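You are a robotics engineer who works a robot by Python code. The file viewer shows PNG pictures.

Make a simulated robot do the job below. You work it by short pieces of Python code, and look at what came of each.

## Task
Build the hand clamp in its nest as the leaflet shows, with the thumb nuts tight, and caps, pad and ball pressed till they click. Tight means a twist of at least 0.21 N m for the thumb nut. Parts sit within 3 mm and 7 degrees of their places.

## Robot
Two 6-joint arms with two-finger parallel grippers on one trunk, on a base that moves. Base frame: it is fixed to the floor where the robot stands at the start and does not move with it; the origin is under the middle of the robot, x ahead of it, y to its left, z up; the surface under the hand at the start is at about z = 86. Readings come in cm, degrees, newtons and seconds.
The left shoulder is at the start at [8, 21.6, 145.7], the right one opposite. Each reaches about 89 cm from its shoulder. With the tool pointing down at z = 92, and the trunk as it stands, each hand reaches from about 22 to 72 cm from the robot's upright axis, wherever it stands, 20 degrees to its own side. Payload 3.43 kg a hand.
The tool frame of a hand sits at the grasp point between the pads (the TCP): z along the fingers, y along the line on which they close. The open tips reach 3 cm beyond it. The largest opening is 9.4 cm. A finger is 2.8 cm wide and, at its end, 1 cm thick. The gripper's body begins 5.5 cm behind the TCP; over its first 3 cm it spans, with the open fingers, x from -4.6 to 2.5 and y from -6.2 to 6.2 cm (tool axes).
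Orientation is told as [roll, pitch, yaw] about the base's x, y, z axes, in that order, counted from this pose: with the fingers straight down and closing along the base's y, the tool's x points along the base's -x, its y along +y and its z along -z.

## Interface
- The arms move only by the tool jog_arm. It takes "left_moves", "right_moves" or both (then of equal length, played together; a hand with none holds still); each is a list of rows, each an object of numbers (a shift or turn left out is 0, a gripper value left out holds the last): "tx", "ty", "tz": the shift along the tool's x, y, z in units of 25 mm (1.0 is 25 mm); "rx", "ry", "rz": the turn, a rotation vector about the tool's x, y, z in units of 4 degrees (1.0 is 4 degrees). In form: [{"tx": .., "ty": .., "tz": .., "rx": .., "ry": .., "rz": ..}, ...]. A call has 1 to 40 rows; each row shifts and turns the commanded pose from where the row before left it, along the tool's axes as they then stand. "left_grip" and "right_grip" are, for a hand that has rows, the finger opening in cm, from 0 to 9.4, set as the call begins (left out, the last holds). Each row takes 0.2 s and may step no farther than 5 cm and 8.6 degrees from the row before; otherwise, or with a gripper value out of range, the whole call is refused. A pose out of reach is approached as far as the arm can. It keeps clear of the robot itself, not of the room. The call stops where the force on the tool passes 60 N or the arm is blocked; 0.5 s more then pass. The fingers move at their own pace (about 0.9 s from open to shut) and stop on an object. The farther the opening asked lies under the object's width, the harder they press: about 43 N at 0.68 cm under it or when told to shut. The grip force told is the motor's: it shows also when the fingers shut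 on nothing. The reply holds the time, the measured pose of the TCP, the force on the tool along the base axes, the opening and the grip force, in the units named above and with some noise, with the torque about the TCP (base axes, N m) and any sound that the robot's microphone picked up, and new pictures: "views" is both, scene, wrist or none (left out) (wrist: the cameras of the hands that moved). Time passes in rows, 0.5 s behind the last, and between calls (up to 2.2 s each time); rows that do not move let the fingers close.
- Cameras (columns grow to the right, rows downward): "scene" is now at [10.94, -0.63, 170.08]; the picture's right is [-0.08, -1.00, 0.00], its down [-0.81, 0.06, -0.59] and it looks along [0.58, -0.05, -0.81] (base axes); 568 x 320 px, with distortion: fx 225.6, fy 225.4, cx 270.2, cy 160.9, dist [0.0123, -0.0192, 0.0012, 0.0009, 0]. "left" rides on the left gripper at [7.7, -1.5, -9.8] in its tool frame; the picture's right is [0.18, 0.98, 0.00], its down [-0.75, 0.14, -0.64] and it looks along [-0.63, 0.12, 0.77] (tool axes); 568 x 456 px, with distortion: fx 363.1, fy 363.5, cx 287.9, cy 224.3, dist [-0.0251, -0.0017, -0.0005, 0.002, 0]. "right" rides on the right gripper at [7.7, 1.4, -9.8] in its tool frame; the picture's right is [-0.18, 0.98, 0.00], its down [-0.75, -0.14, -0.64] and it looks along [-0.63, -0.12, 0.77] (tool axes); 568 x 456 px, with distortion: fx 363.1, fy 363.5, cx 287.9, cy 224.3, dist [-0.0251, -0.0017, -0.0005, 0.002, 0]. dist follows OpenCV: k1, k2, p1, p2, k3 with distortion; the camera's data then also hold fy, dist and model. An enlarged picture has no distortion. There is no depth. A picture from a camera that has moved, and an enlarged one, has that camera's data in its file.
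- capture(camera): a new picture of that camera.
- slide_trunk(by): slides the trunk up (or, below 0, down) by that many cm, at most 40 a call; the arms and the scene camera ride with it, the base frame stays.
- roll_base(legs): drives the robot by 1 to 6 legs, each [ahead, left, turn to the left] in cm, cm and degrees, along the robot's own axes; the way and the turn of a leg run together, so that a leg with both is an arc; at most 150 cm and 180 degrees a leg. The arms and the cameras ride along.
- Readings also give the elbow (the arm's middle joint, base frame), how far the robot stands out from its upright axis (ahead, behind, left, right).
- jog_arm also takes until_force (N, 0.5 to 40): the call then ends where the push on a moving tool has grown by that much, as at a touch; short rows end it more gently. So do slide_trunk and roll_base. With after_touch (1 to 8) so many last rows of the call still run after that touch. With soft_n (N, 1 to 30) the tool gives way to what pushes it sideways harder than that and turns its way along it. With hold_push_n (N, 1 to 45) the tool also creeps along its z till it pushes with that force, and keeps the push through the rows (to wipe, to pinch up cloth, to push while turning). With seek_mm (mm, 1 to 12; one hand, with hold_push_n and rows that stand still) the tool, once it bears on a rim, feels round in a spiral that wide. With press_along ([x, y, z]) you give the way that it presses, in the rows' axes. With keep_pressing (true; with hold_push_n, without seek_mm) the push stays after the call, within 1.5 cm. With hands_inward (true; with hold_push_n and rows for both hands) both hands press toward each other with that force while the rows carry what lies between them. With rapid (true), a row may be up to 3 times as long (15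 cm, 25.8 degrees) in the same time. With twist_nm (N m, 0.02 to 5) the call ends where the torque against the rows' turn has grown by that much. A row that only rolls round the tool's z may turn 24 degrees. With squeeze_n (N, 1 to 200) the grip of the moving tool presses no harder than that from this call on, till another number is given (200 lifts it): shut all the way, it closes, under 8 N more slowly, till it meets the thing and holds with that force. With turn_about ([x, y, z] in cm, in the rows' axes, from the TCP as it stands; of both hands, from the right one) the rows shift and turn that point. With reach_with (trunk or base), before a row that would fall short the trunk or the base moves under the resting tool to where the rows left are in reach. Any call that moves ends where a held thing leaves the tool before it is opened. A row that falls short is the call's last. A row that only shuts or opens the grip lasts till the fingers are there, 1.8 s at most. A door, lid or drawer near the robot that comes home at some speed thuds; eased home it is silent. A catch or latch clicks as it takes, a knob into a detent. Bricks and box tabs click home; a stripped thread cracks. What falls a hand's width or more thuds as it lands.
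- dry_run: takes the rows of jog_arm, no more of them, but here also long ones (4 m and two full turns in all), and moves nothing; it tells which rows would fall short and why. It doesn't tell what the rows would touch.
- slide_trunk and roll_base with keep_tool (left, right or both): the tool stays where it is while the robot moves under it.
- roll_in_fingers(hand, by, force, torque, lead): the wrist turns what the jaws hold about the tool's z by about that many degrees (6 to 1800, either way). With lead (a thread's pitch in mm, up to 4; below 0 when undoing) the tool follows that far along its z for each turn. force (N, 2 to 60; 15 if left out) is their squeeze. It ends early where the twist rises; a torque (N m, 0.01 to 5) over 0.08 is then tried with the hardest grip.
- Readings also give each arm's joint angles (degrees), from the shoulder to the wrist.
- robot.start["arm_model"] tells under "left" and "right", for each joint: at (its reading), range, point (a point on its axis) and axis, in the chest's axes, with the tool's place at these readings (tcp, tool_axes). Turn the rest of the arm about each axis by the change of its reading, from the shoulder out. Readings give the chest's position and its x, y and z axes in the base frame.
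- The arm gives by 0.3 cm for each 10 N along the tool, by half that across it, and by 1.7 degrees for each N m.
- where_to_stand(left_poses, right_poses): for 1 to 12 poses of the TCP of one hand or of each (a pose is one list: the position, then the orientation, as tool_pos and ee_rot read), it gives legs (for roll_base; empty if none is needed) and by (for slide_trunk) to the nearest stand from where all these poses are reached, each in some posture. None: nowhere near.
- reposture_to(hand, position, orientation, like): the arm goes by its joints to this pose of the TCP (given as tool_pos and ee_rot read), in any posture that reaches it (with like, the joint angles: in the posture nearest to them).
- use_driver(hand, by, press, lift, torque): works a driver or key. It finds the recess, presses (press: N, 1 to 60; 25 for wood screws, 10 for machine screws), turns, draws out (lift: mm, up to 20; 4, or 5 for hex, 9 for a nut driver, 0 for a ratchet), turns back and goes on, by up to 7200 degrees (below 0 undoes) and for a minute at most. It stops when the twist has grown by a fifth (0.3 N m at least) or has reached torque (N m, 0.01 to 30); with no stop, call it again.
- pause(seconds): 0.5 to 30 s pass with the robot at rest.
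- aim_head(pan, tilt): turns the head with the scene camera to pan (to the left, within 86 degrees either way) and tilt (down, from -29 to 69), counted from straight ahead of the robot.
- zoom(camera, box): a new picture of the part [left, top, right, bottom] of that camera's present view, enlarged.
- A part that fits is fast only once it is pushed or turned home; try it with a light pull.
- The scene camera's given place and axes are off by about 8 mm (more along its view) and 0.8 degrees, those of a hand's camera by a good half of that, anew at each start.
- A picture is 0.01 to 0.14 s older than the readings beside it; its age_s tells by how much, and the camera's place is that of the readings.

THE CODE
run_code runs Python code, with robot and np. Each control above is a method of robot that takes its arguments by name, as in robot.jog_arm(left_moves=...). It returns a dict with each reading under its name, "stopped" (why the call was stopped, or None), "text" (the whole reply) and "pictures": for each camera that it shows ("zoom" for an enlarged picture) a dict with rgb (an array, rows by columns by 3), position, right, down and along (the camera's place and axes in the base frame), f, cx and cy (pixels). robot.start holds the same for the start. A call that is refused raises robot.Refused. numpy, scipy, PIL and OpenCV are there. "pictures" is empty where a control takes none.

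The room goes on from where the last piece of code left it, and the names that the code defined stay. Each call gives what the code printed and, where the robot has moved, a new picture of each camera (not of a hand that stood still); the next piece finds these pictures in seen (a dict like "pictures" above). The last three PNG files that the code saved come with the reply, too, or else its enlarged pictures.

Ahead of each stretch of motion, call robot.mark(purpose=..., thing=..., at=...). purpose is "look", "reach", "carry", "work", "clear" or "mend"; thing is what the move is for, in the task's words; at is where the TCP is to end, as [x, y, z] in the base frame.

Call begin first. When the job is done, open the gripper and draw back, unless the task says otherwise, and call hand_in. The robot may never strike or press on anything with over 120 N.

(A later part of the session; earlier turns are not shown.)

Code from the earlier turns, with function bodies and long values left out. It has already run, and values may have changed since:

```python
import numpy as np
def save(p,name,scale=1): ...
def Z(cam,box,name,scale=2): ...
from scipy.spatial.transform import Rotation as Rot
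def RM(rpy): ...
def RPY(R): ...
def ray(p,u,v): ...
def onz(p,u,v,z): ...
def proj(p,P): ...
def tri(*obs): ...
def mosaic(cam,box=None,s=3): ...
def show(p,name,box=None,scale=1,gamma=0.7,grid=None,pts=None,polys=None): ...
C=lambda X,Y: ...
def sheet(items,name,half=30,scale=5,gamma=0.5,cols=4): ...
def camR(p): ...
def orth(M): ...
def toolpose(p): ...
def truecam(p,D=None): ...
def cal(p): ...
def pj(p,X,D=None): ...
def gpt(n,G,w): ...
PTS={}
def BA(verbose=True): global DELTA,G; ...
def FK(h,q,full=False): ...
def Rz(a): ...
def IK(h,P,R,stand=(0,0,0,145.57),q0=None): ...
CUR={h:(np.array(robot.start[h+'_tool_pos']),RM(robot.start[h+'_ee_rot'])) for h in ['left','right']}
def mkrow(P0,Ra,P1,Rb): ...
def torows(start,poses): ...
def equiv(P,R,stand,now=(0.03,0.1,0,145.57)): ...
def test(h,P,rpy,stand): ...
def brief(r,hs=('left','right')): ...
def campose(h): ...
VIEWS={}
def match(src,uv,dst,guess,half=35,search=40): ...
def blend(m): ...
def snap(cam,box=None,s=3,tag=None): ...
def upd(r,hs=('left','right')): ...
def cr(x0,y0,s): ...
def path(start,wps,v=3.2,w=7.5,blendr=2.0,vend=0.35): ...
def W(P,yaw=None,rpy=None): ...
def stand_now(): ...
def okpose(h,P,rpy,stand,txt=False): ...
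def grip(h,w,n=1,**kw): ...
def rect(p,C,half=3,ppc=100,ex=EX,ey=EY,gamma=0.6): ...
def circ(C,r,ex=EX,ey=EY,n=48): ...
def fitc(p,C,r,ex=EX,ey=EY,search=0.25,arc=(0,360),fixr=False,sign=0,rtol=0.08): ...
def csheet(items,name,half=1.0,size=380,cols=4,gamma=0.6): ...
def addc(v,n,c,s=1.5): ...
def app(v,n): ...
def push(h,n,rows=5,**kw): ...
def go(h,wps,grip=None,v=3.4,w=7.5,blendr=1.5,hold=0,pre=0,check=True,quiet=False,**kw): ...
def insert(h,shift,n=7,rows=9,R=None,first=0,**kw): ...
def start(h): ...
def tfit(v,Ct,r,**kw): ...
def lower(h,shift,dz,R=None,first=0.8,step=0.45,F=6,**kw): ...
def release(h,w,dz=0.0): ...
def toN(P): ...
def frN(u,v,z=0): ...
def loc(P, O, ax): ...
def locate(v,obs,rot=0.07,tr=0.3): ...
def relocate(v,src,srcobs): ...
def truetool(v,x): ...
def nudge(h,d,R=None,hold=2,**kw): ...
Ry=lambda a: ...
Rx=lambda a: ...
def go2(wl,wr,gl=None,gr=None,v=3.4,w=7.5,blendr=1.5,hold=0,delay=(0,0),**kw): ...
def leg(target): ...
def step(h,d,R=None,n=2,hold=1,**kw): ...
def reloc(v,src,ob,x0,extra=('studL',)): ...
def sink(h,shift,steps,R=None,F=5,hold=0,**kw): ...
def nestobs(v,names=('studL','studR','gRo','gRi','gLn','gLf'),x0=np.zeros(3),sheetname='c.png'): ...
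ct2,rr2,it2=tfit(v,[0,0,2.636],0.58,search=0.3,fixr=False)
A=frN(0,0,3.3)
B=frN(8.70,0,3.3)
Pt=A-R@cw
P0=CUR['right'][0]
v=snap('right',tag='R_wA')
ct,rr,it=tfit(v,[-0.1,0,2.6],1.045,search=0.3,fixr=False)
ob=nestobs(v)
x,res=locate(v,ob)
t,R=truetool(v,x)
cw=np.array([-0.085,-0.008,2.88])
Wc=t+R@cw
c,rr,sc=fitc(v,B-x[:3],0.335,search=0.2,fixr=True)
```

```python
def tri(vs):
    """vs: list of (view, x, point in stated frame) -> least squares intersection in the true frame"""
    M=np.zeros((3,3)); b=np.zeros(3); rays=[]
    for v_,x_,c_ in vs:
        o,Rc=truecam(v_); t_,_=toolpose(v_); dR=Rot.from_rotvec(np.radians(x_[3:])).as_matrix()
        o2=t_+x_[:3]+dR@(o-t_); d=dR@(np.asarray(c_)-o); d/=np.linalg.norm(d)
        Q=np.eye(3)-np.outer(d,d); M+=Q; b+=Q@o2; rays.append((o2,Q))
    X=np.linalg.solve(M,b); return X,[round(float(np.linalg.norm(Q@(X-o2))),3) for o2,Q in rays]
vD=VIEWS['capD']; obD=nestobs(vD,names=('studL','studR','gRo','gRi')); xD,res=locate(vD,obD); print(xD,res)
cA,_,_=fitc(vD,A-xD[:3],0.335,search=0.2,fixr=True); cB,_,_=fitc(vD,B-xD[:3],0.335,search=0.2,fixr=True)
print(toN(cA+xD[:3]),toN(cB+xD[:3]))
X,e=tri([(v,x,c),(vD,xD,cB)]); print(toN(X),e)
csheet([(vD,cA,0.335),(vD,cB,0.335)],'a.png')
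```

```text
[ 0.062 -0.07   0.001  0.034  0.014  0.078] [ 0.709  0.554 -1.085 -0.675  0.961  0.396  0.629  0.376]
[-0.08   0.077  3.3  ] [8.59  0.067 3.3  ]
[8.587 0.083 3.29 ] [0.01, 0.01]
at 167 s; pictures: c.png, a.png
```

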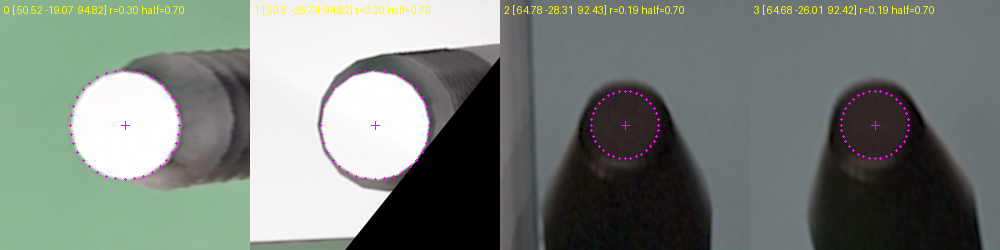

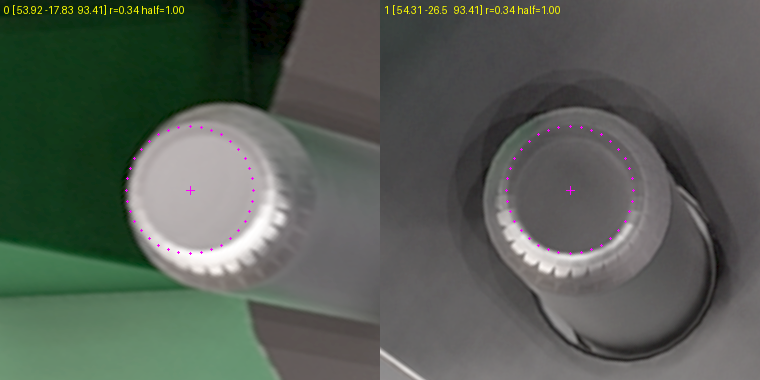

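```python
At=frN(-0.08,0.07,3.3); Bt=frN(8.59,0.08,3.3)
r=sink('right',[0.0,-0.02],[0.5,0.4,0.3,0.4,0.45,0.45],F=4,hold=1)
v=snap('right',tag='R_wA2'); ob=nestobs(v); x,res=locate(v,ob); t,R=truetool(v,x); print(x,res,'tips',toN(t+R@[0,0,3.17]))
ct,rr,it=tfit(v,[-0.1,0,2.6],1.045,search=0.3,fixr=False); print(ct,rr)
show(v,'a.png',box=[400,100,1300,800])
```

```text
t=169.0 stopped=None
 right: pos [53.91, -18.04, 94.76] rot [0.0, 0.2, 22.9] F [0.2, 0.7, -0.7] T [0.02, -0.01, 0.01] w 2.07 gf 20.9 q [-14.6, -23.5, 0.0, 120.3, 0.2, -96.9, 26.7]
 base [21.55, -20.96, 35.0] chest [21.54, -20.91, 149.81]
 right joints allow a turn about the tool's z of: [140.0, -200.0]
 now [ 53.875 -18.07   94.703] moved [ 0.008 -0.138 -2.516]
[-0.017 -0.023  0.129  0.024 -0.049  0.045] [-1.213 -0.523  0.67  -0.22   0.098  0.771  0.184  0.939  0.735  0.185
  0.356  0.517] tips [ 0.1   -0.063  1.555]
[-0.107 -0.008  2.6  ] 1.0578686422520125
at 169 s; pictures: scene, right, c.png, a.png
```

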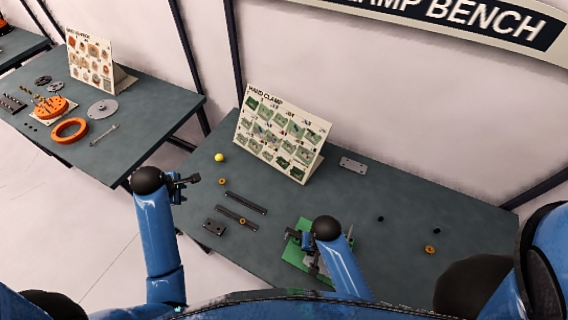

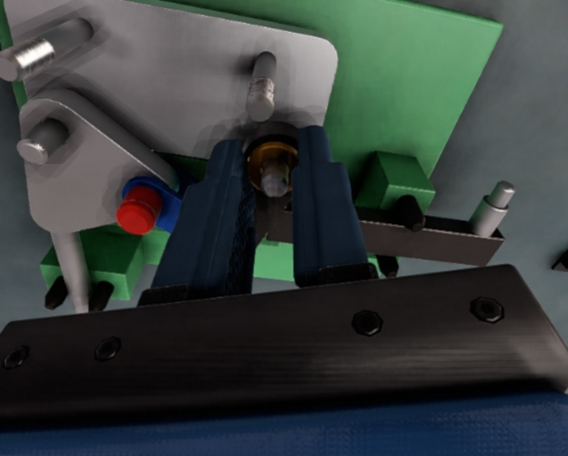

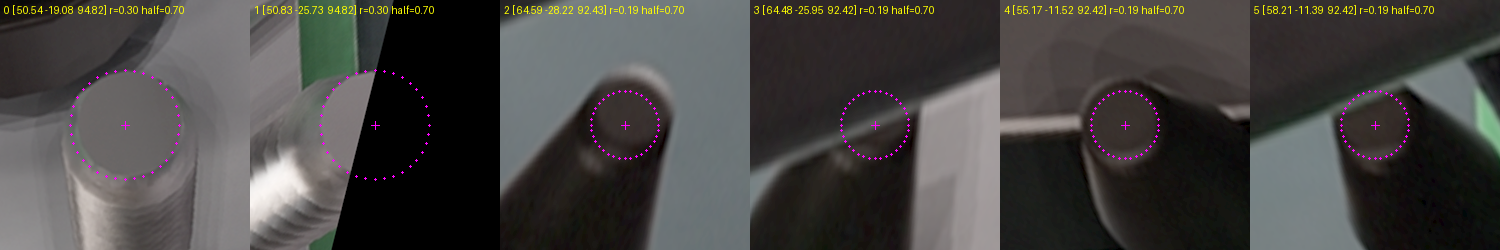

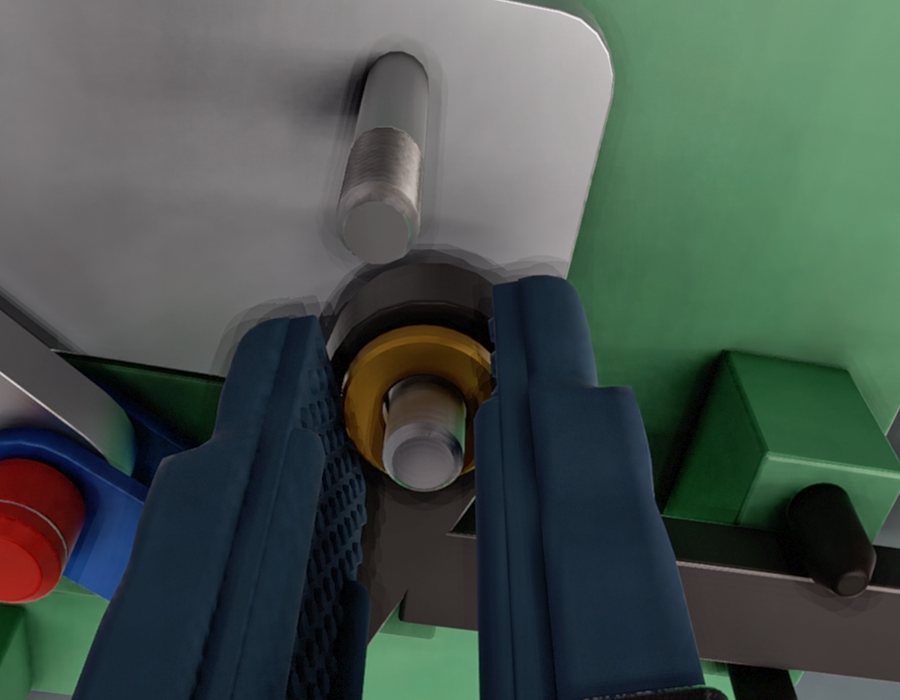

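```python
robot.mark(purpose="clear",thing="washer",at=[53.9,-18.0,98.5])
r=release('right',3.4)
v=snap('right',tag='R_wA3'); show(v,'b.png',box=[400,100,1300,800])
ob=nestobs(v,names=('studL','gRo','gLn')); x,res=locate(v,ob)
c,rr,sc=fitc(v,frN(0,0,1.8)-x[:3],1.045,search=0.4,fixr=True); print('washer',toN(c+x[:3]))
robot.mark(purpose="reach",thing="washer",at=[52.0,10.46,89.9])
P0=CUR['right'][0]
r=go('right',[W([P0[0],P0[1],99.0],22.6),W([52.3,7.0,98.0],88),W([52.05,10.42,95.0],92.6),W([52.05,10.42,91.6],92.6)],grip=3.6,hold=2)
v=snap('right',tag='R_w3'); t,R=toolpose(v)
c,rr,sc=fitc(v,PTS['w3'],1.045,search=0.5,fixr=True); print(c,t,R.T@(c-t))
show(v,'a.png',box=[400,100,1300,800],polys=[pj(v,circ(c,1.045))])
```

```text
t=170.2 stopped=None
 right: pos [53.92, -18.04, 94.8] rot [0.0, 0.1, 22.9] F [-0.1, 0.3, 0.1] T [-0.03, 0.0, 0.0] w 3.4 gf 0.1 q [-14.6, -23.5, 0.0, 120.4, 0.2, -96.9, 26.7]
 base [21.55, -20.96, 35.0] chest [21.55, -20.91, 149.81]
 right joints allow a turn about the tool's z of: [140.0, -200.0]
washer [-0.081  0.085  1.8  ]
t=173.7 stopped=None
 right: pos [51.91, 10.36, 91.64] rot [-0.1, 0.2, 92.6] F [-1.0, -0.2, 0.0] T [-0.01, 0.0, 0.03] w 3.6 gf 0.1 q [-40.5, 17.0, 0.0, 72.1, -0.2, -89.3, -17.2]
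 base [21.55, -20.97, 35.0] chest [21.55, -20.91, 149.81]
 right joints allow a turn about the tool's z of: [190.0, -150.0]
 off [-0.192 -0.103  0.009] [-0.166 -0.084 -0.004] 17 rows
[51.713 10.544 87.327] [51.858 10.317 91.609] [-0.246  0.141  4.281]
at 174 s; pictures: scene, right, b.png, c.png, a.png
```

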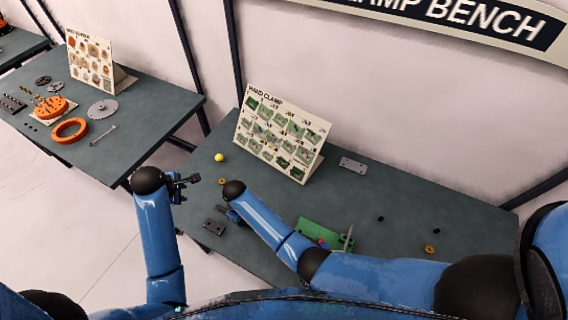

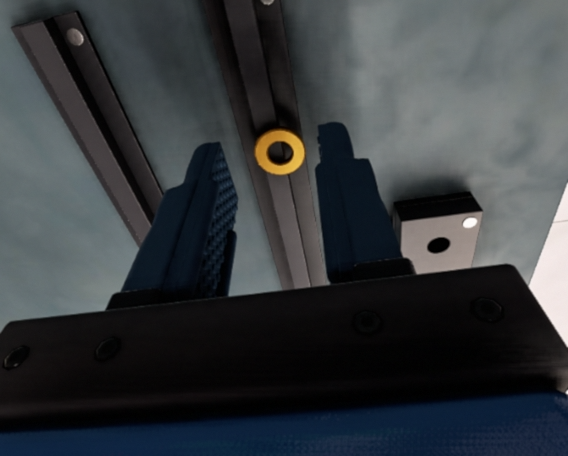

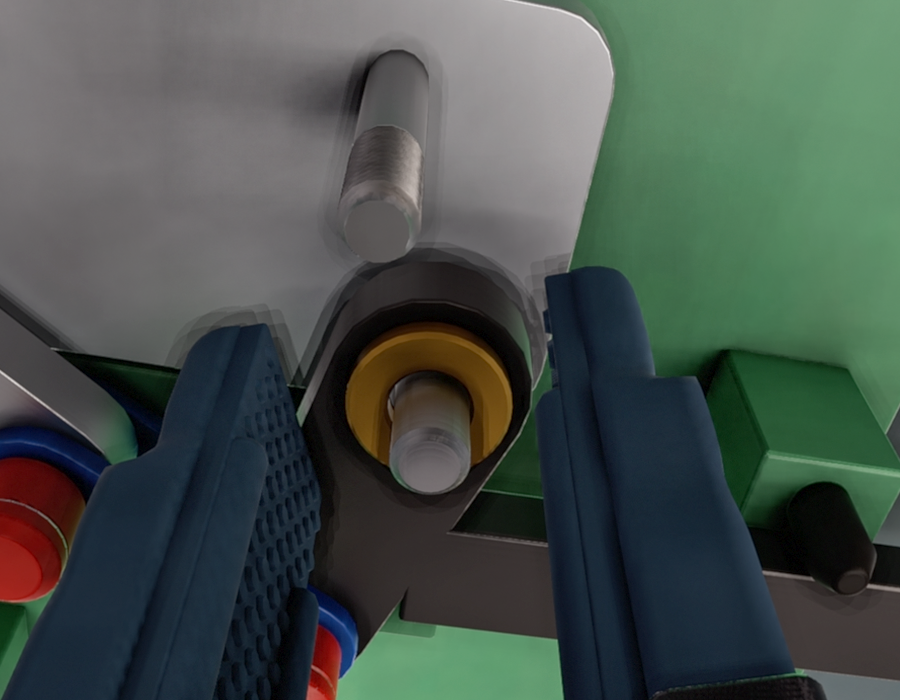

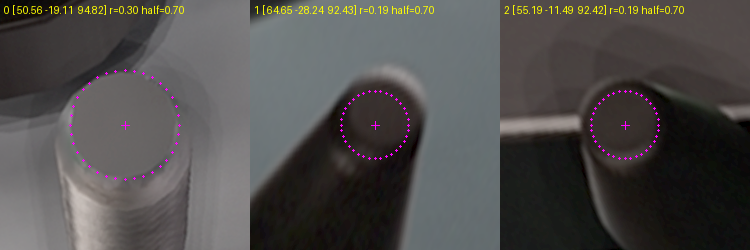

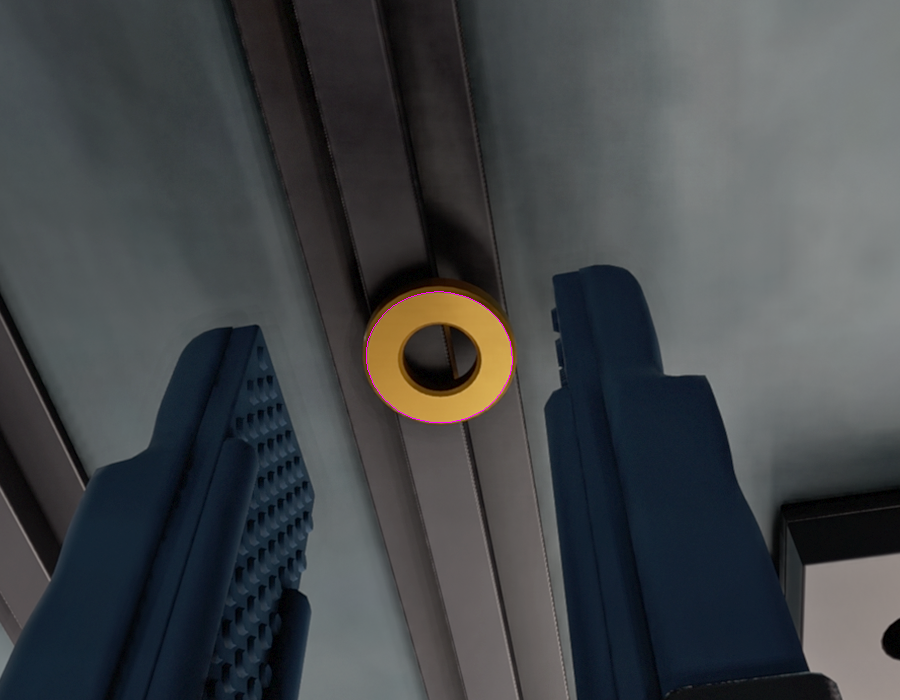

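```python
r=step('right',[-0.03,0.17,-1.82],n=2,hold=1)
v=snap('right',tag='R_w3b'); t,R=toolpose(v)
c,rr,sc=fitc(v,PTS['w3'],1.045,search=0.5,fixr=True); ct=R.T@(c-t); print(c,ct)
if abs(ct[0])<0.25 and -0.02<ct[1]<0.42 and 2.35<ct[2]<2.72:
    r=grip('right',0,squeeze_n=20)
    v=snap('right',tag='R_w3c')
    ct,rr,it=tfit(v,[0,0,ct[2]],1.045,search=0.4,fixr=False); print(ct,rr)
    ct2,rr2,it2=tfit(v,ct,0.59,search=0.2,fixr=False); print(ct2,rr2)
    csheet([it,it2],'a.png',size=500)
else: show(v,'a.png',box=[400,100,1300,800])
```

```text
t=174.7 stopped=None
 right: pos [52.03, 10.59, 90.03] rot [-0.1, 0.2, 92.6] F [0.6, 0.5, -0.7] T [-0.02, -0.01, -0.03] w 3.6 gf 0.1 q [-40.4, 18.0, 0.0, 67.6, -0.2, -85.7, -17.2]
 base [21.55, -20.96, 35.0] chest [21.55, -20.9, 149.81]
 right joints allow a turn about the tool's z of: [190.0, -150.0]
 moved [ 0.141  0.279 -1.633]
[51.723 10.521 87.327] [0.054 0.282 2.648]
t=176.2 stopped=None
 right: pos [52.08, 10.5, 89.83] rot [0.0, -0.1, 92.6] F [-0.2, -0.4, 0.6] T [0.01, -0.02, 0.03] w 2.11 gf 16.6 q [-40.3, 17.9, 0.0, 67.6, 0.1, -85.4, -17.3]
 base [21.55, -20.97, 35.0] chest [21.54, -20.9, 149.81]
 right joints allow a turn about the tool's z of: [190.0, -150.0]
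[-0.013 -0.032  2.648] 1.0588574863664009
[-0.008 -0.032  2.648] 0.6023746858795258
at 176 s; pictures: scene, right, a.png
```

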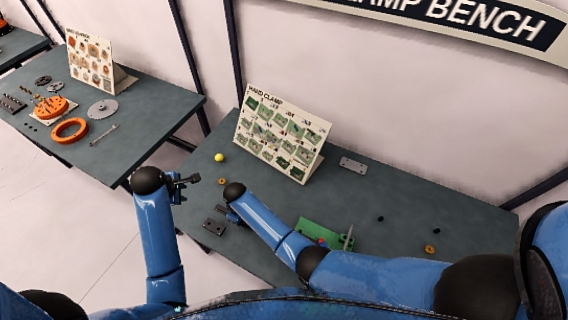

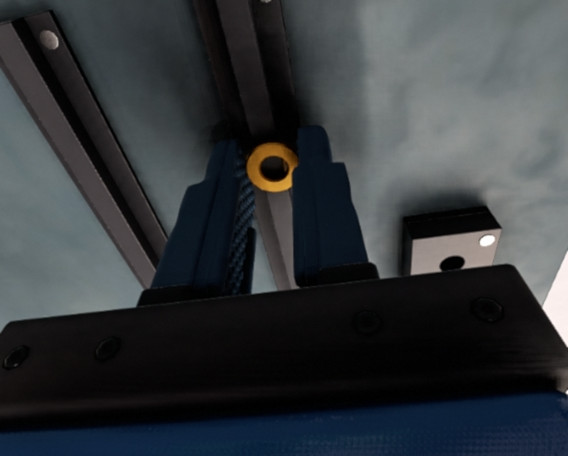

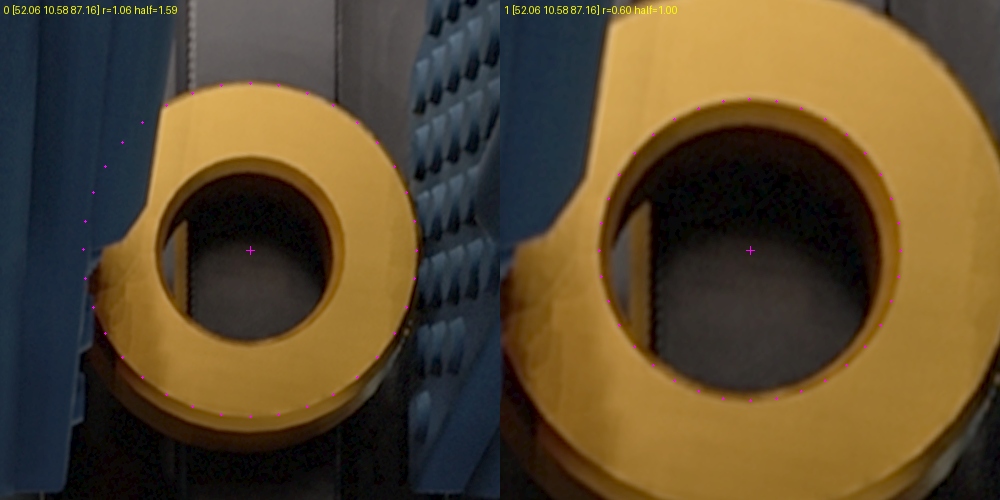

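```python
cw=np.array([0.03,-0.02,2.88])
R=RM([0,0,22.6]); Pt=Bt-R@cw; print(Pt)
robot.mark(purpose="carry",thing="washer",at=[float(Pt[0]),float(Pt[1]),94.8])
P0=CUR['right'][0]
r=go('right',[W([P0[0],P0[1],93.5],92.6),W([52.9,2,98.8],78),W([Pt[0],Pt[1]+1.0,99.0],24),W([Pt[0],Pt[1],97.6],22.6)],hold=2)
v=snap('right',tag='R_wB')
ct,rr,it=tfit(v,[0,0,2.6],1.045,search=0.3,fixr=False); print(ct,rr)
ob=nestobs(v,names=('studL','studR','gRo','gLn')); x,res=locate(v,ob); print(x,res)
t,R=truetool(v,x); Wc=t+R@(ct+[0,0,0.28]); print('washer bottom',Wc,toN(Wc))
show(v,'a.png',pts=[pj(v,PTS[n]-x[:3]) for n in ('studL','studR','gRo','gRi','gLn','gLf')]+[pj(v,At-x[:3]),pj(v,Bt-x[:3])])
```

```text
[ 54.401 -26.535  96.287]
t=179.7 stopped=None
 right: pos [54.34, -26.41, 97.59] rot [0.0, 0.1, 22.6] F [0.1, -0.4, 0.1] T [0.01, -0.03, -0.02] w 2.09 gf 20.7 q [6.6, -32.1, 0.0, 130.3, 0.1, -98.3, 5.8]
 base [21.55, -20.96, 35.0] chest [21.56, -20.92, 149.81]
 right joints allow a turn about the tool's z of: [160.0, -170.0]
 off [-0.087  0.073 -0.032] [ 0.056  0.073 -0.047] 17 rows
[ 0.01  -0.028  2.6  ] 1.0535586645466295
[-0.069 -0.029  0.136  0.031  0.023  0.   ] [-0.075 -0.05  -0.239  0.305 -0.171 -1.48   0.927  0.6  ]
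washer bottom [ 54.242 -26.517  94.824] [ 8.535 -0.057  4.717]
at 180 s; pictures: scene, right, c.png, a.png
```

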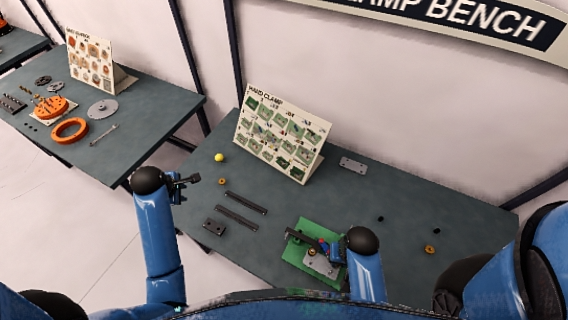

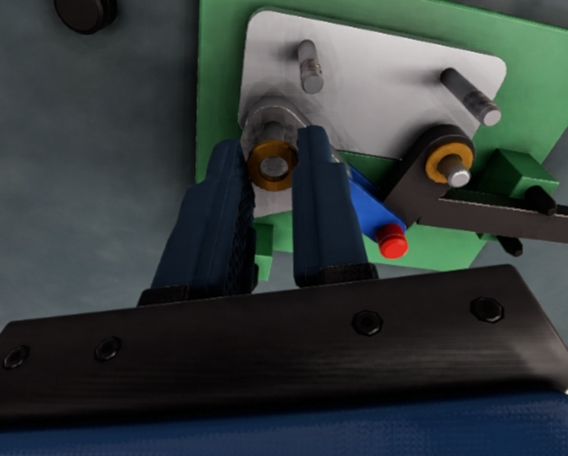

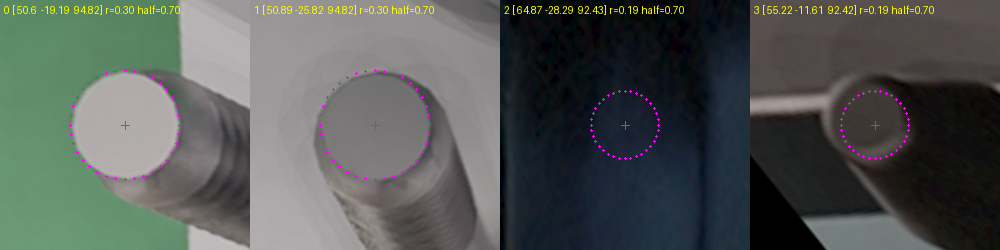

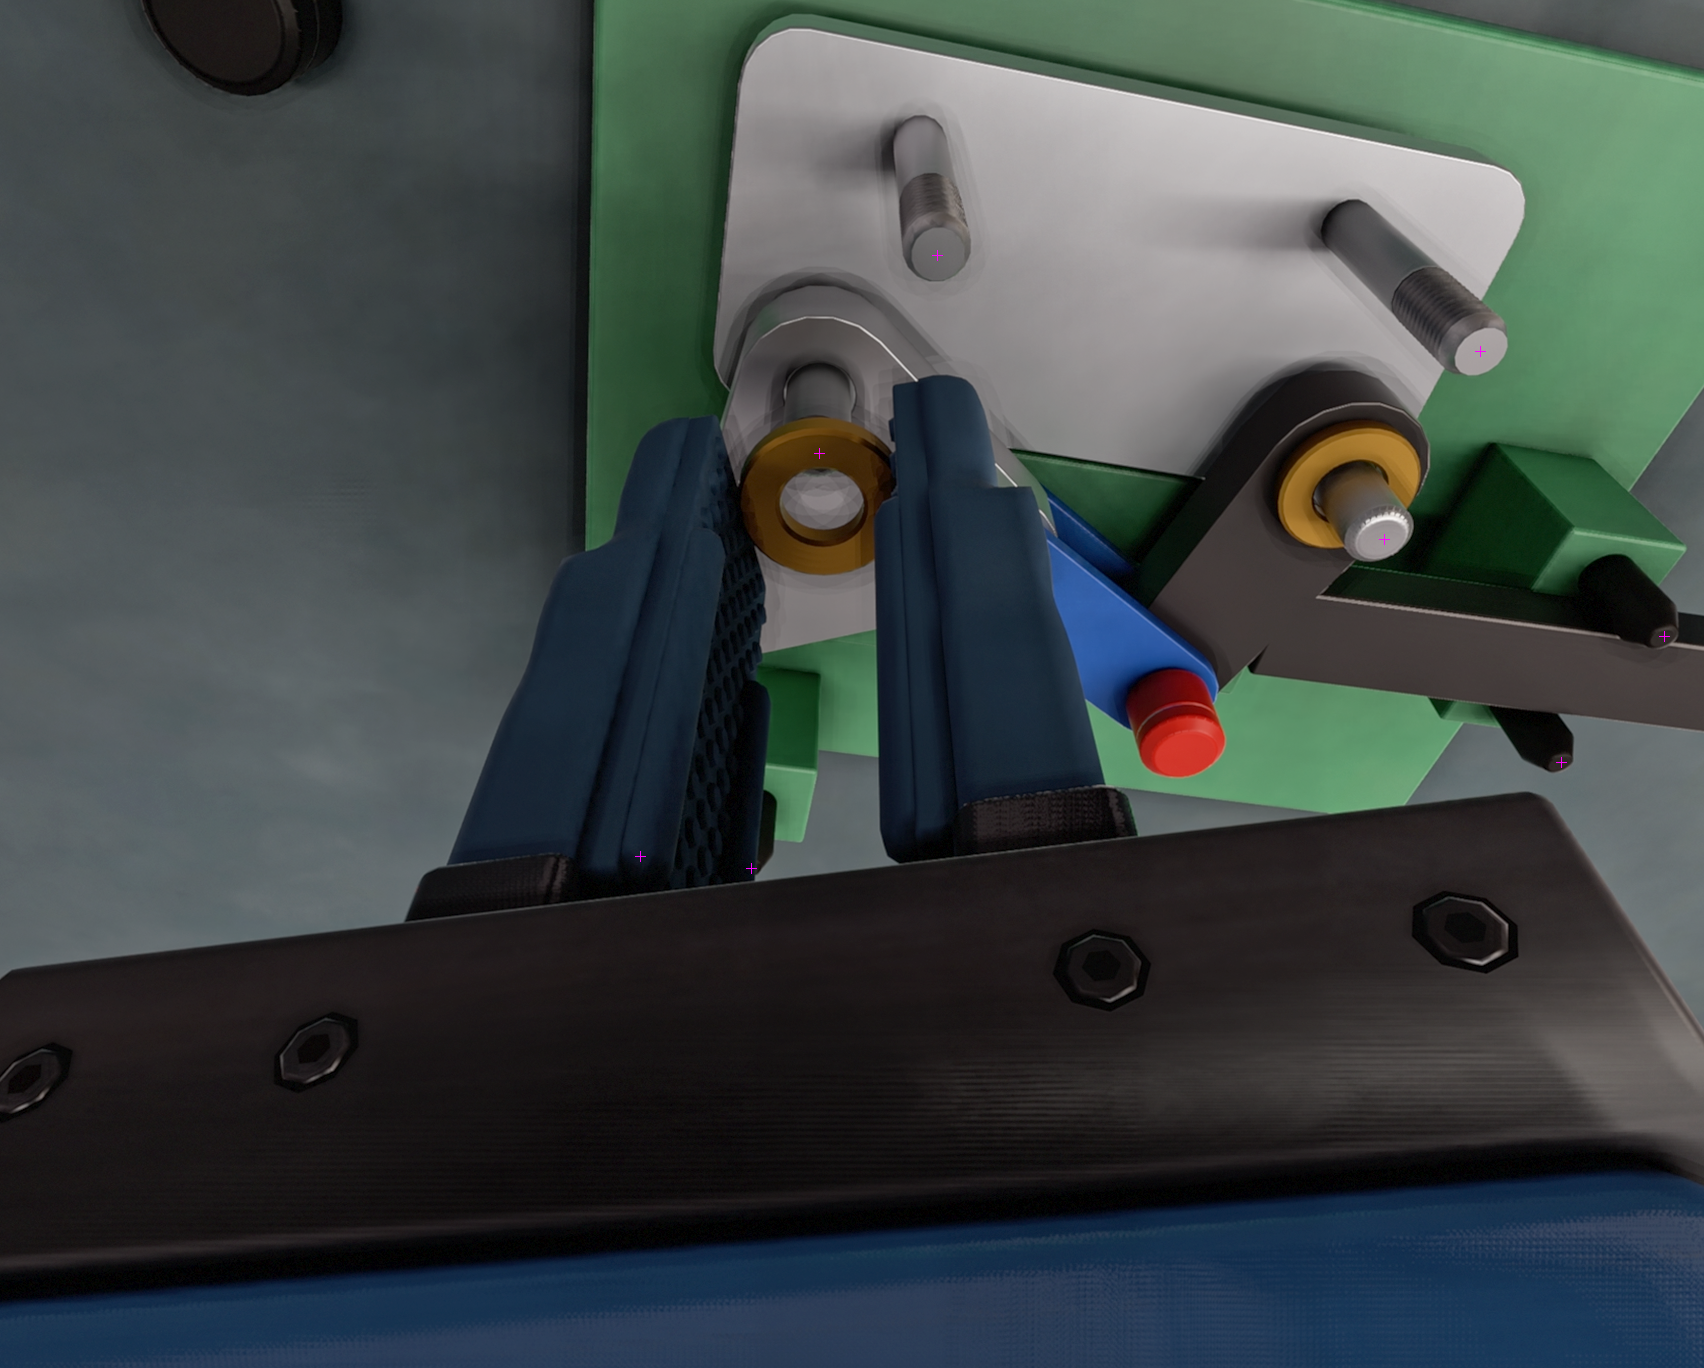

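```python
r=step('right',[0.09,-0.02,-1.0],n=2,hold=1)
v=snap('right',tag='R_wB2')
ob=nestobs(v,names=('studL','studR','gLf','gLn')); x,res=locate(v,ob); print(x,res)
t,R=truetool(v,x); Wc=t+R@(ct+[0,0,0.28]); print('washer bottom',Wc,toN(Wc))
cA,_,_=fitc(v,frN(0,0,3.3)-x[:3],0.335,search=0.2,fixr=True); print('A',toN(cA+x[:3]))
show(v,'a.png',box=[620,280,1020,680],scale=2.5,polys=[pj(v,circ(Bt-x[:3],0.335))])
```

```text
t=180.6 stopped=None
 right: pos [54.27, -26.56, 96.47] rot [0.0, 0.1, 22.6] F [-0.8, -0.4, 0.9] T [0.0, -0.03, 0.02] w 2.09 gf 21.2 q [7.0, -32.1, 0.0, 128.4, 0.1, -96.4, 5.4]
 base [21.55, -20.96, 35.0] chest [21.54, -20.92, 149.81]
 right joints allow a turn about the tool's z of: [160.0, -170.0]
 moved [-0.029 -0.04  -1.062]
[-0.022 -0.074  0.134  0.015  0.022  0.154] [-1.554  0.841 -0.292  0.663 -0.055  0.961  4.599 -4.64 ]
washer bottom [ 54.26  -26.605  93.76 ] [ 8.624 -0.043  3.653]
A [-0.105  0.085  3.3  ]
at 181 s; pictures: scene, right, c.png, a.png
```

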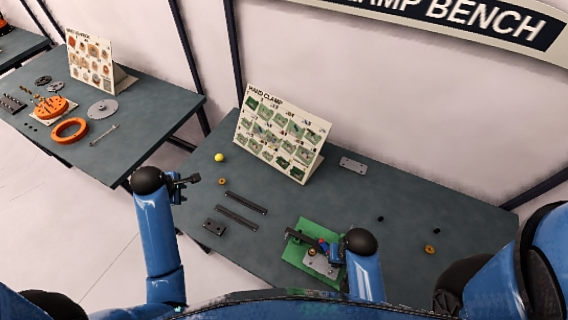

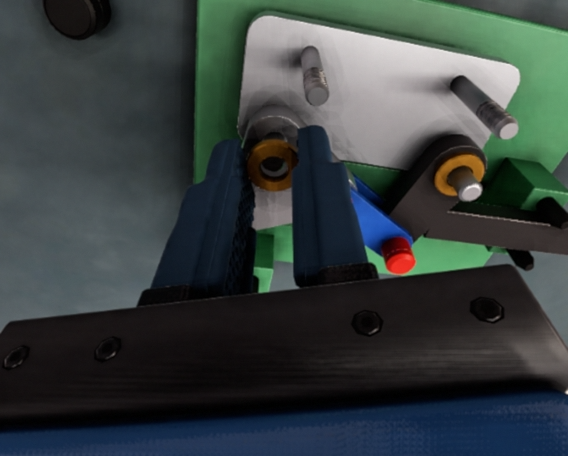

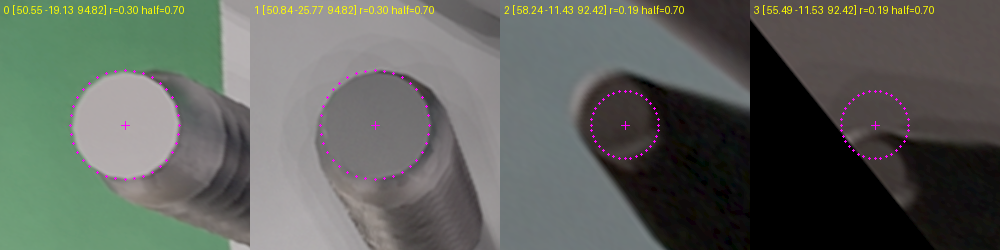

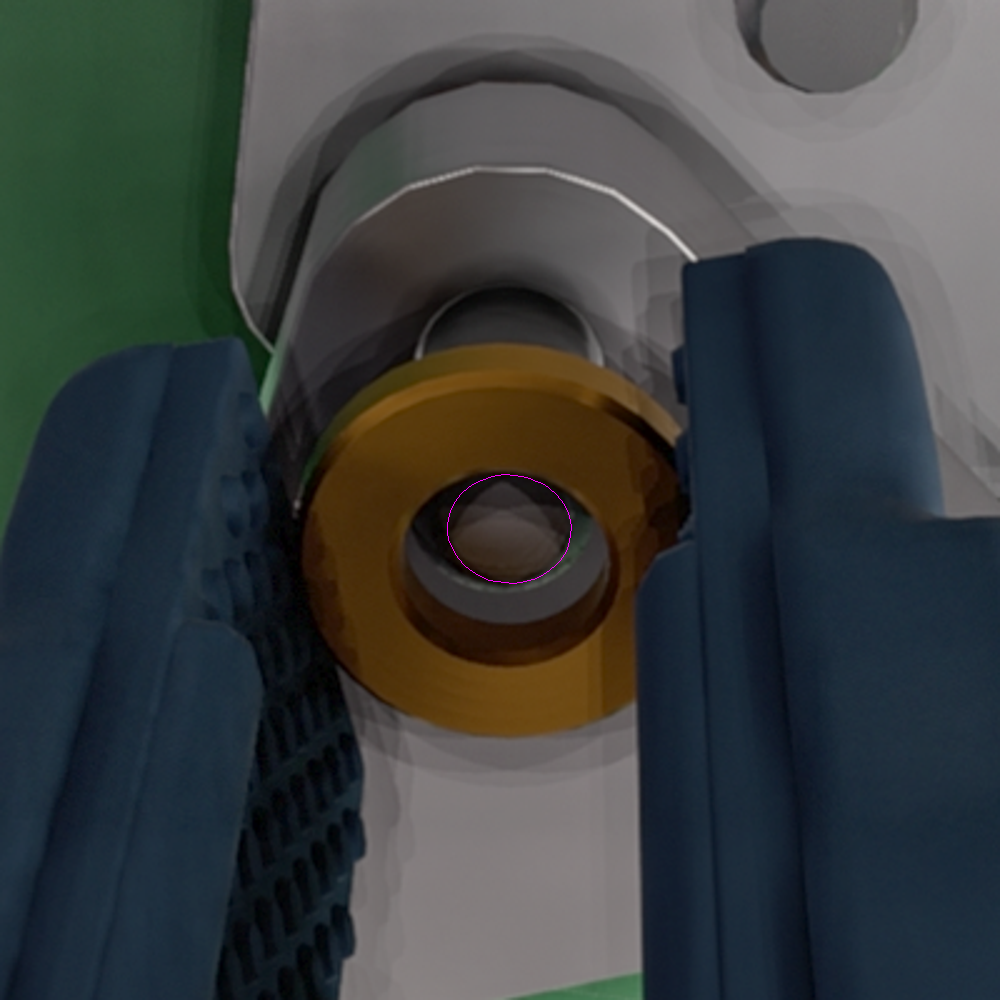

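```python
r=sink('right',[0.08,0.0],[0.2,0.25,0.3,0.35,0.35,0.35],F=4,hold=1)
v=snap('right',tag='R_wB3'); ob=nestobs(v,names=('studL','studR')); x,res=locate(v,ob); t,R=truetool(v,x); print(x,res,'tips',toN(t+R@[0,0,3.17]))
show(v,'a.png',box=[400,100,1300,800])
```

```text
t=182.2 stopped=None
 right: pos [54.43, -26.6, 94.88] rot [0.0, 0.1, 22.6] F [1.0, -0.3, 0.3] T [-0.02, 0.02, -0.03] w 2.09 gf 21.1 q [7.2, -32.0, 0.0, 125.2, 0.1, -93.3, 5.2]
 base [21.55, -20.96, 35.0] chest [21.55, -20.92, 149.81]
 right joints allow a turn about the tool's z of: [160.0, -170.0]
 now [ 54.421 -26.653  94.801] moved [ 0.135 -0.149 -1.705]
[-0.095  0.025  0.146 -0.011 -0.     0.032] [ 0.187 -0.819 -0.167  0.767] tips [8.649 0.018 1.671]
at 182 s; pictures: scene, right, c.png, a.png
```

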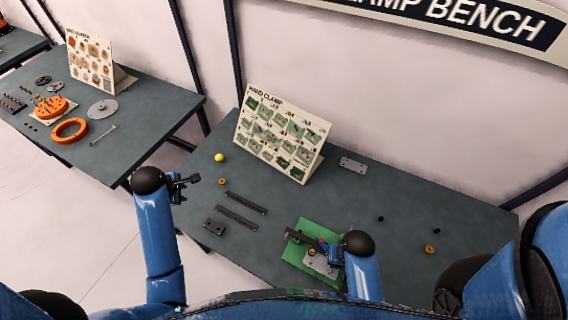

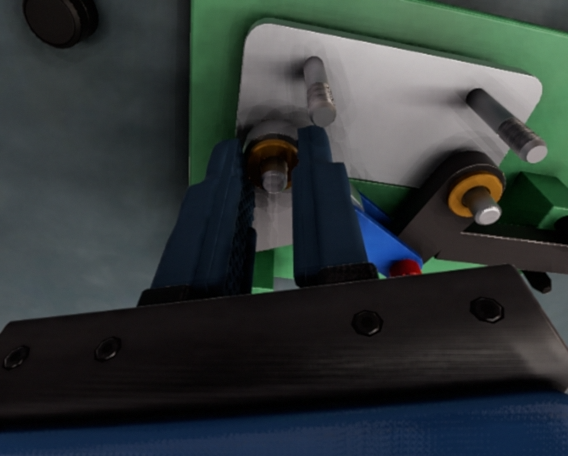

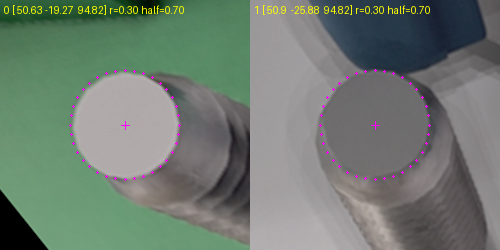

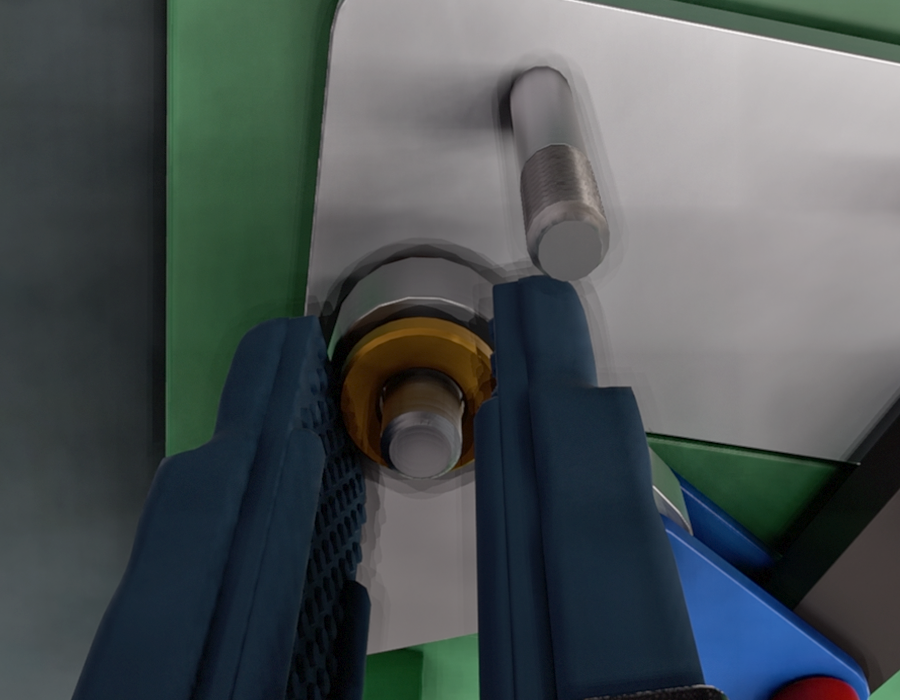

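```python
robot.mark(purpose="clear",thing="washer",at=[54.4,-26.6,98.5])
r=release('right',3.0)
v=snap('right',tag='R_wB4'); show(v,'b.png',box=[400,100,1300,800])
s=snap('scene',box=[350,190,460,270],s=6,tag='S_sp'); show(s,'c.png',pts=[pj(s,PTS['sp1']),pj(s,PTS['nut2'])],grid=50)
robot.mark(purpose="reach",thing="spacer",at=[80.7,-36.5,90.0])
P0=CUR['right'][0]
r=go('right',[W([P0[0],P0[1],99.0],22.6),W([76.5,-35.0,97.8],5),W([80.72,-36.49,95.5],2.6),W([80.72,-36.49,92.5],2.6)],grip=3.0,hold=2)
v=snap('right',tag='R_sp1'); t,R=toolpose(v)
show(v,'a.png',pts=[pj(v,PTS['sp1'])])
```

```text
t=182.9 stopped=None
 right: pos [54.44, -26.59, 94.86] rot [0.0, 0.0, 22.6] F [-0.5, 0.5, -0.3] T [0.01, 0.02, 0.0] w 2.99 gf 0.1 q [7.1, -32.0, 0.0, 125.2, 0.1, -93.3, 5.2]
 base [21.55, -20.96, 35.0] chest [21.54, -20.91, 149.81]
 right joints allow a turn about the tool's z of: [160.0, -170.0]
t=186.0 stopped=None
 right: pos [80.7, -36.51, 92.48] rot [0.1, 0.1, 2.7] F [-0.1, -0.5, 0.8] T [-0.01, 0.0, 0.04] w 2.99 gf 0.1 q [38.7, 7.8, 0.0, 86.1, 0.1, -94.0, -6.3]
 base [21.55, -20.96, 35.0] chest [21.54, -20.91, 149.81]
 right joints allow a turn about the tool's z of: [170.0, -160.0]
 off [-0.012 -0.018 -0.051] [0.133 0.104 0.029] 15 rows
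at 186 s; pictures: scene, right, b.png, c.png, a.png
```

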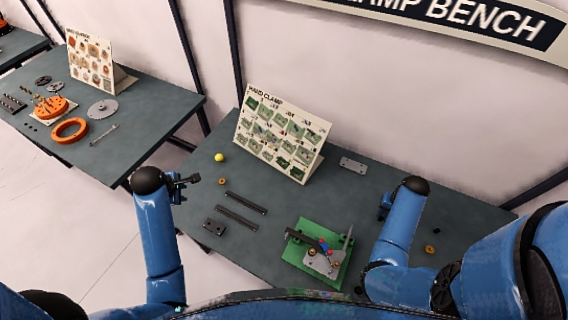

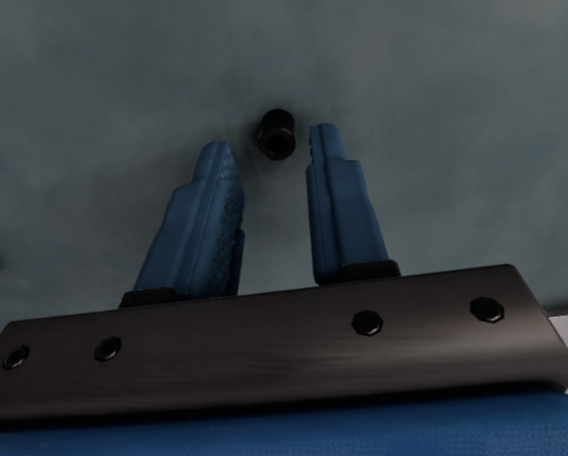

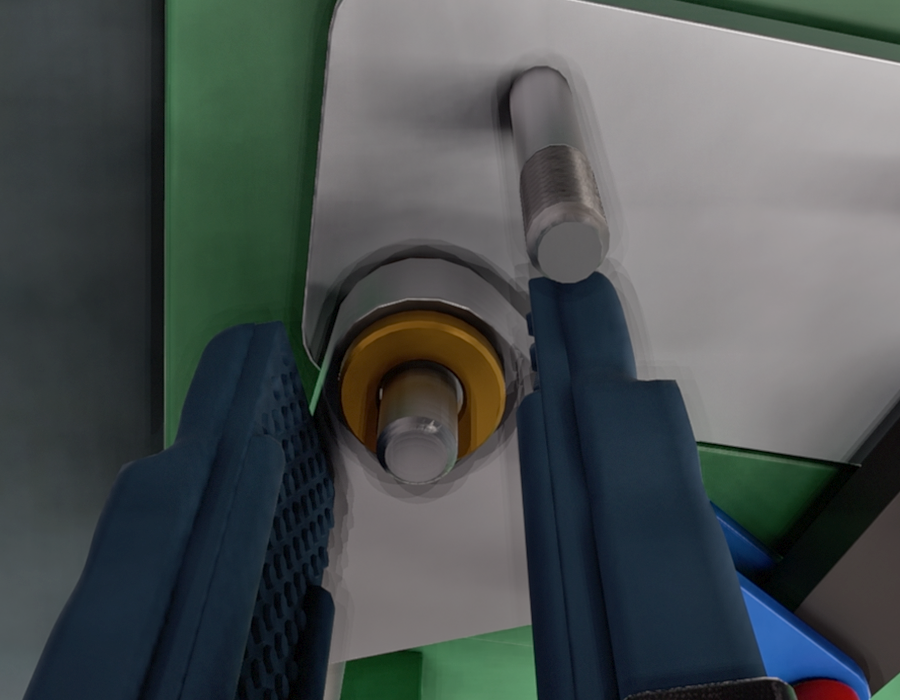

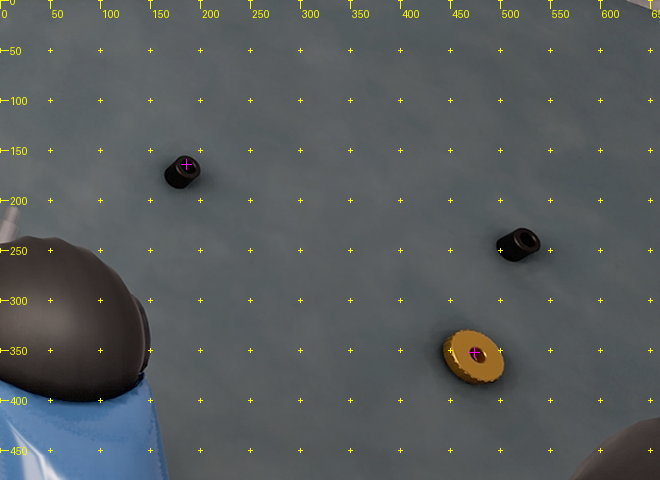

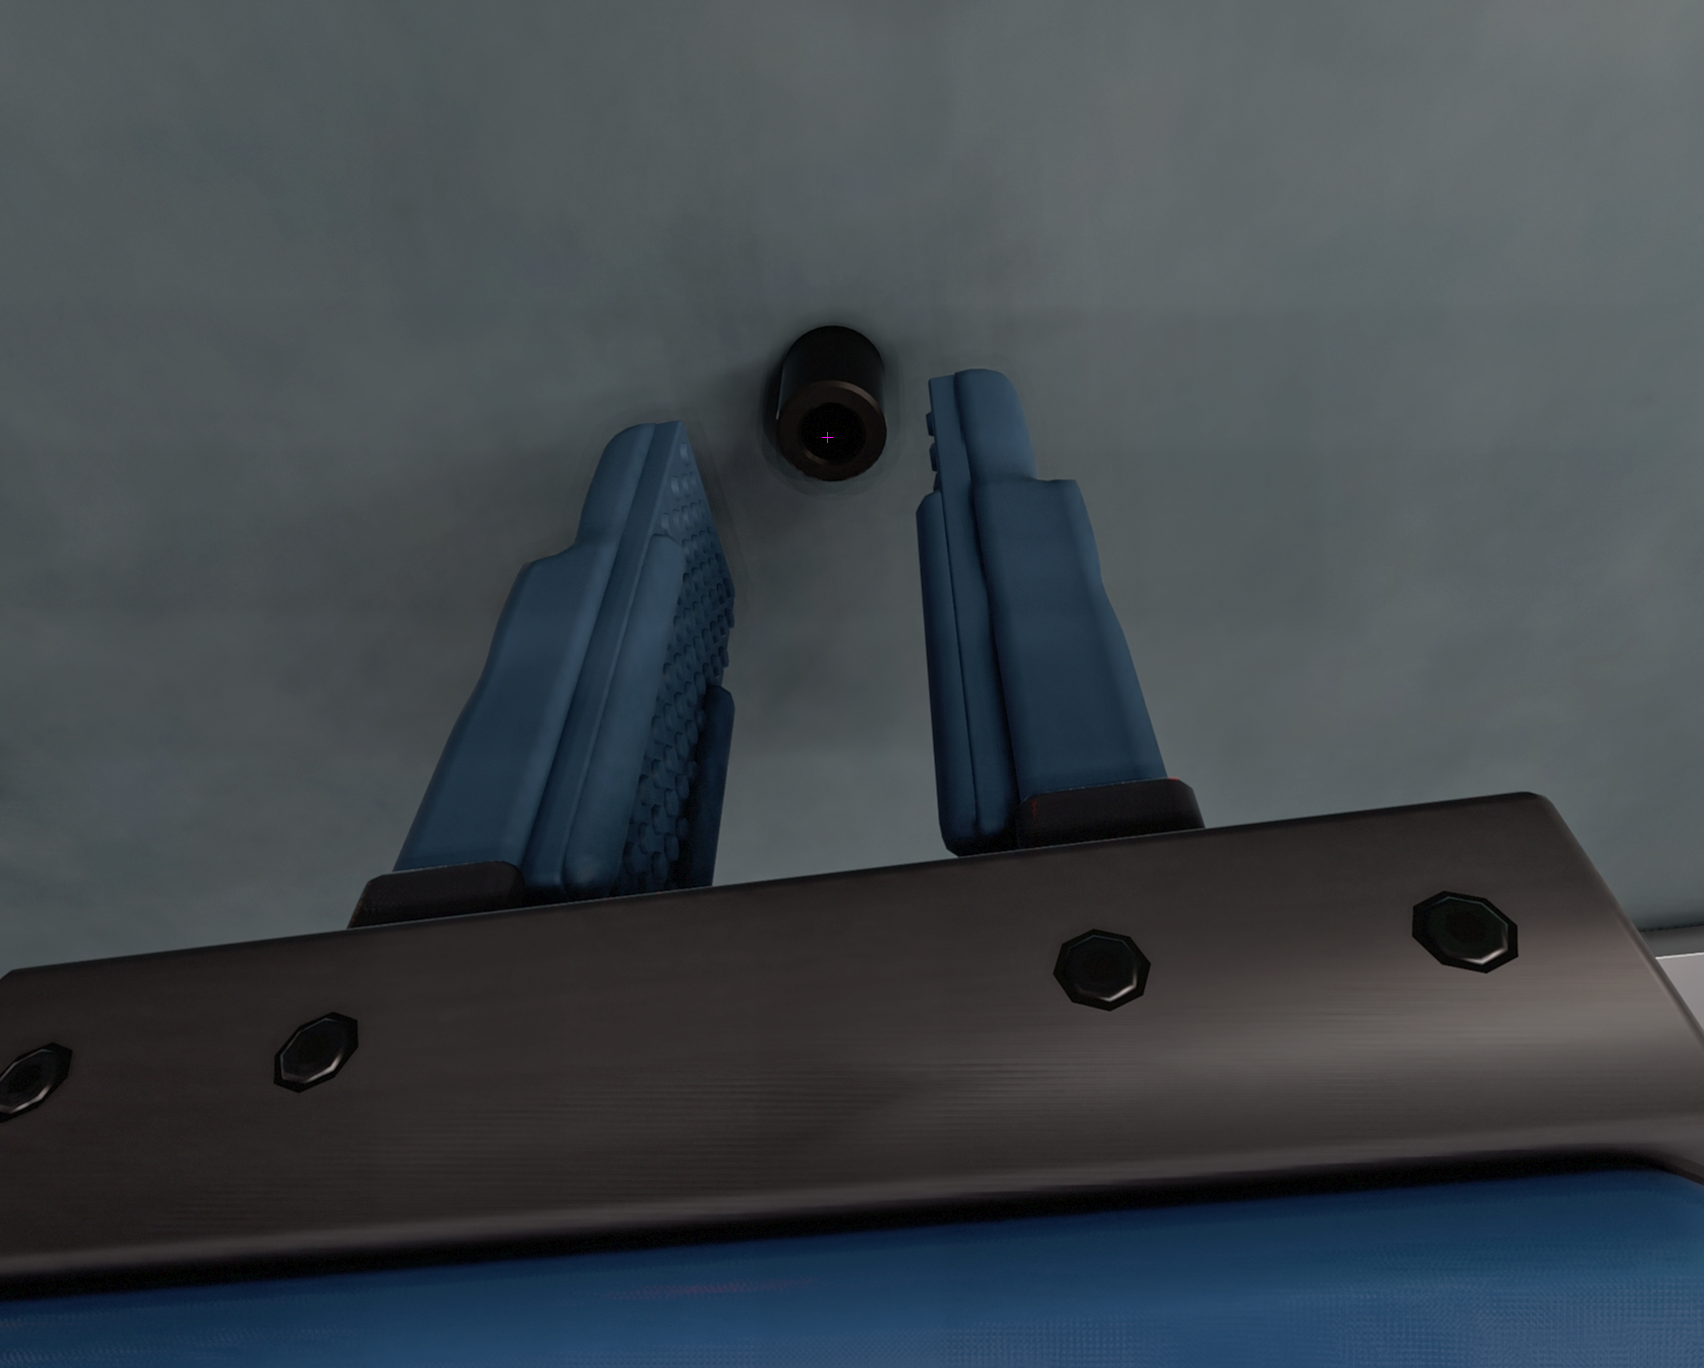

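```python
c,rr,sc=fitc(v,PTS['sp1'],0.8,search=0.25,arc=(-100,100),rtol=0.1); print(c,rr,R.T@(c-t))
ci,ri,sc=fitc(v,c,0.5,search=0.1,rtol=0.1); print(ci,ri)
cb,rb,sc=fitc(v,np.r_[c[:2],86.0],rr,search=0.4,arc=(100,260),fixr=True); print(cb,rb)
csheet([(v,c,rr),(v,ci,ri),(v,cb,rb)],'a.png',gamma=0.4,size=450)
```

```text
[ 80.632 -36.431  87.875] 0.7967435866648049 [0.065 0.069 4.574]
[ 80.64  -36.398  87.875] 0.4599925535650199
[ 80.61  -36.428  86.   ] 0.7967435866648049
at 186 s; pictures: a.png
```

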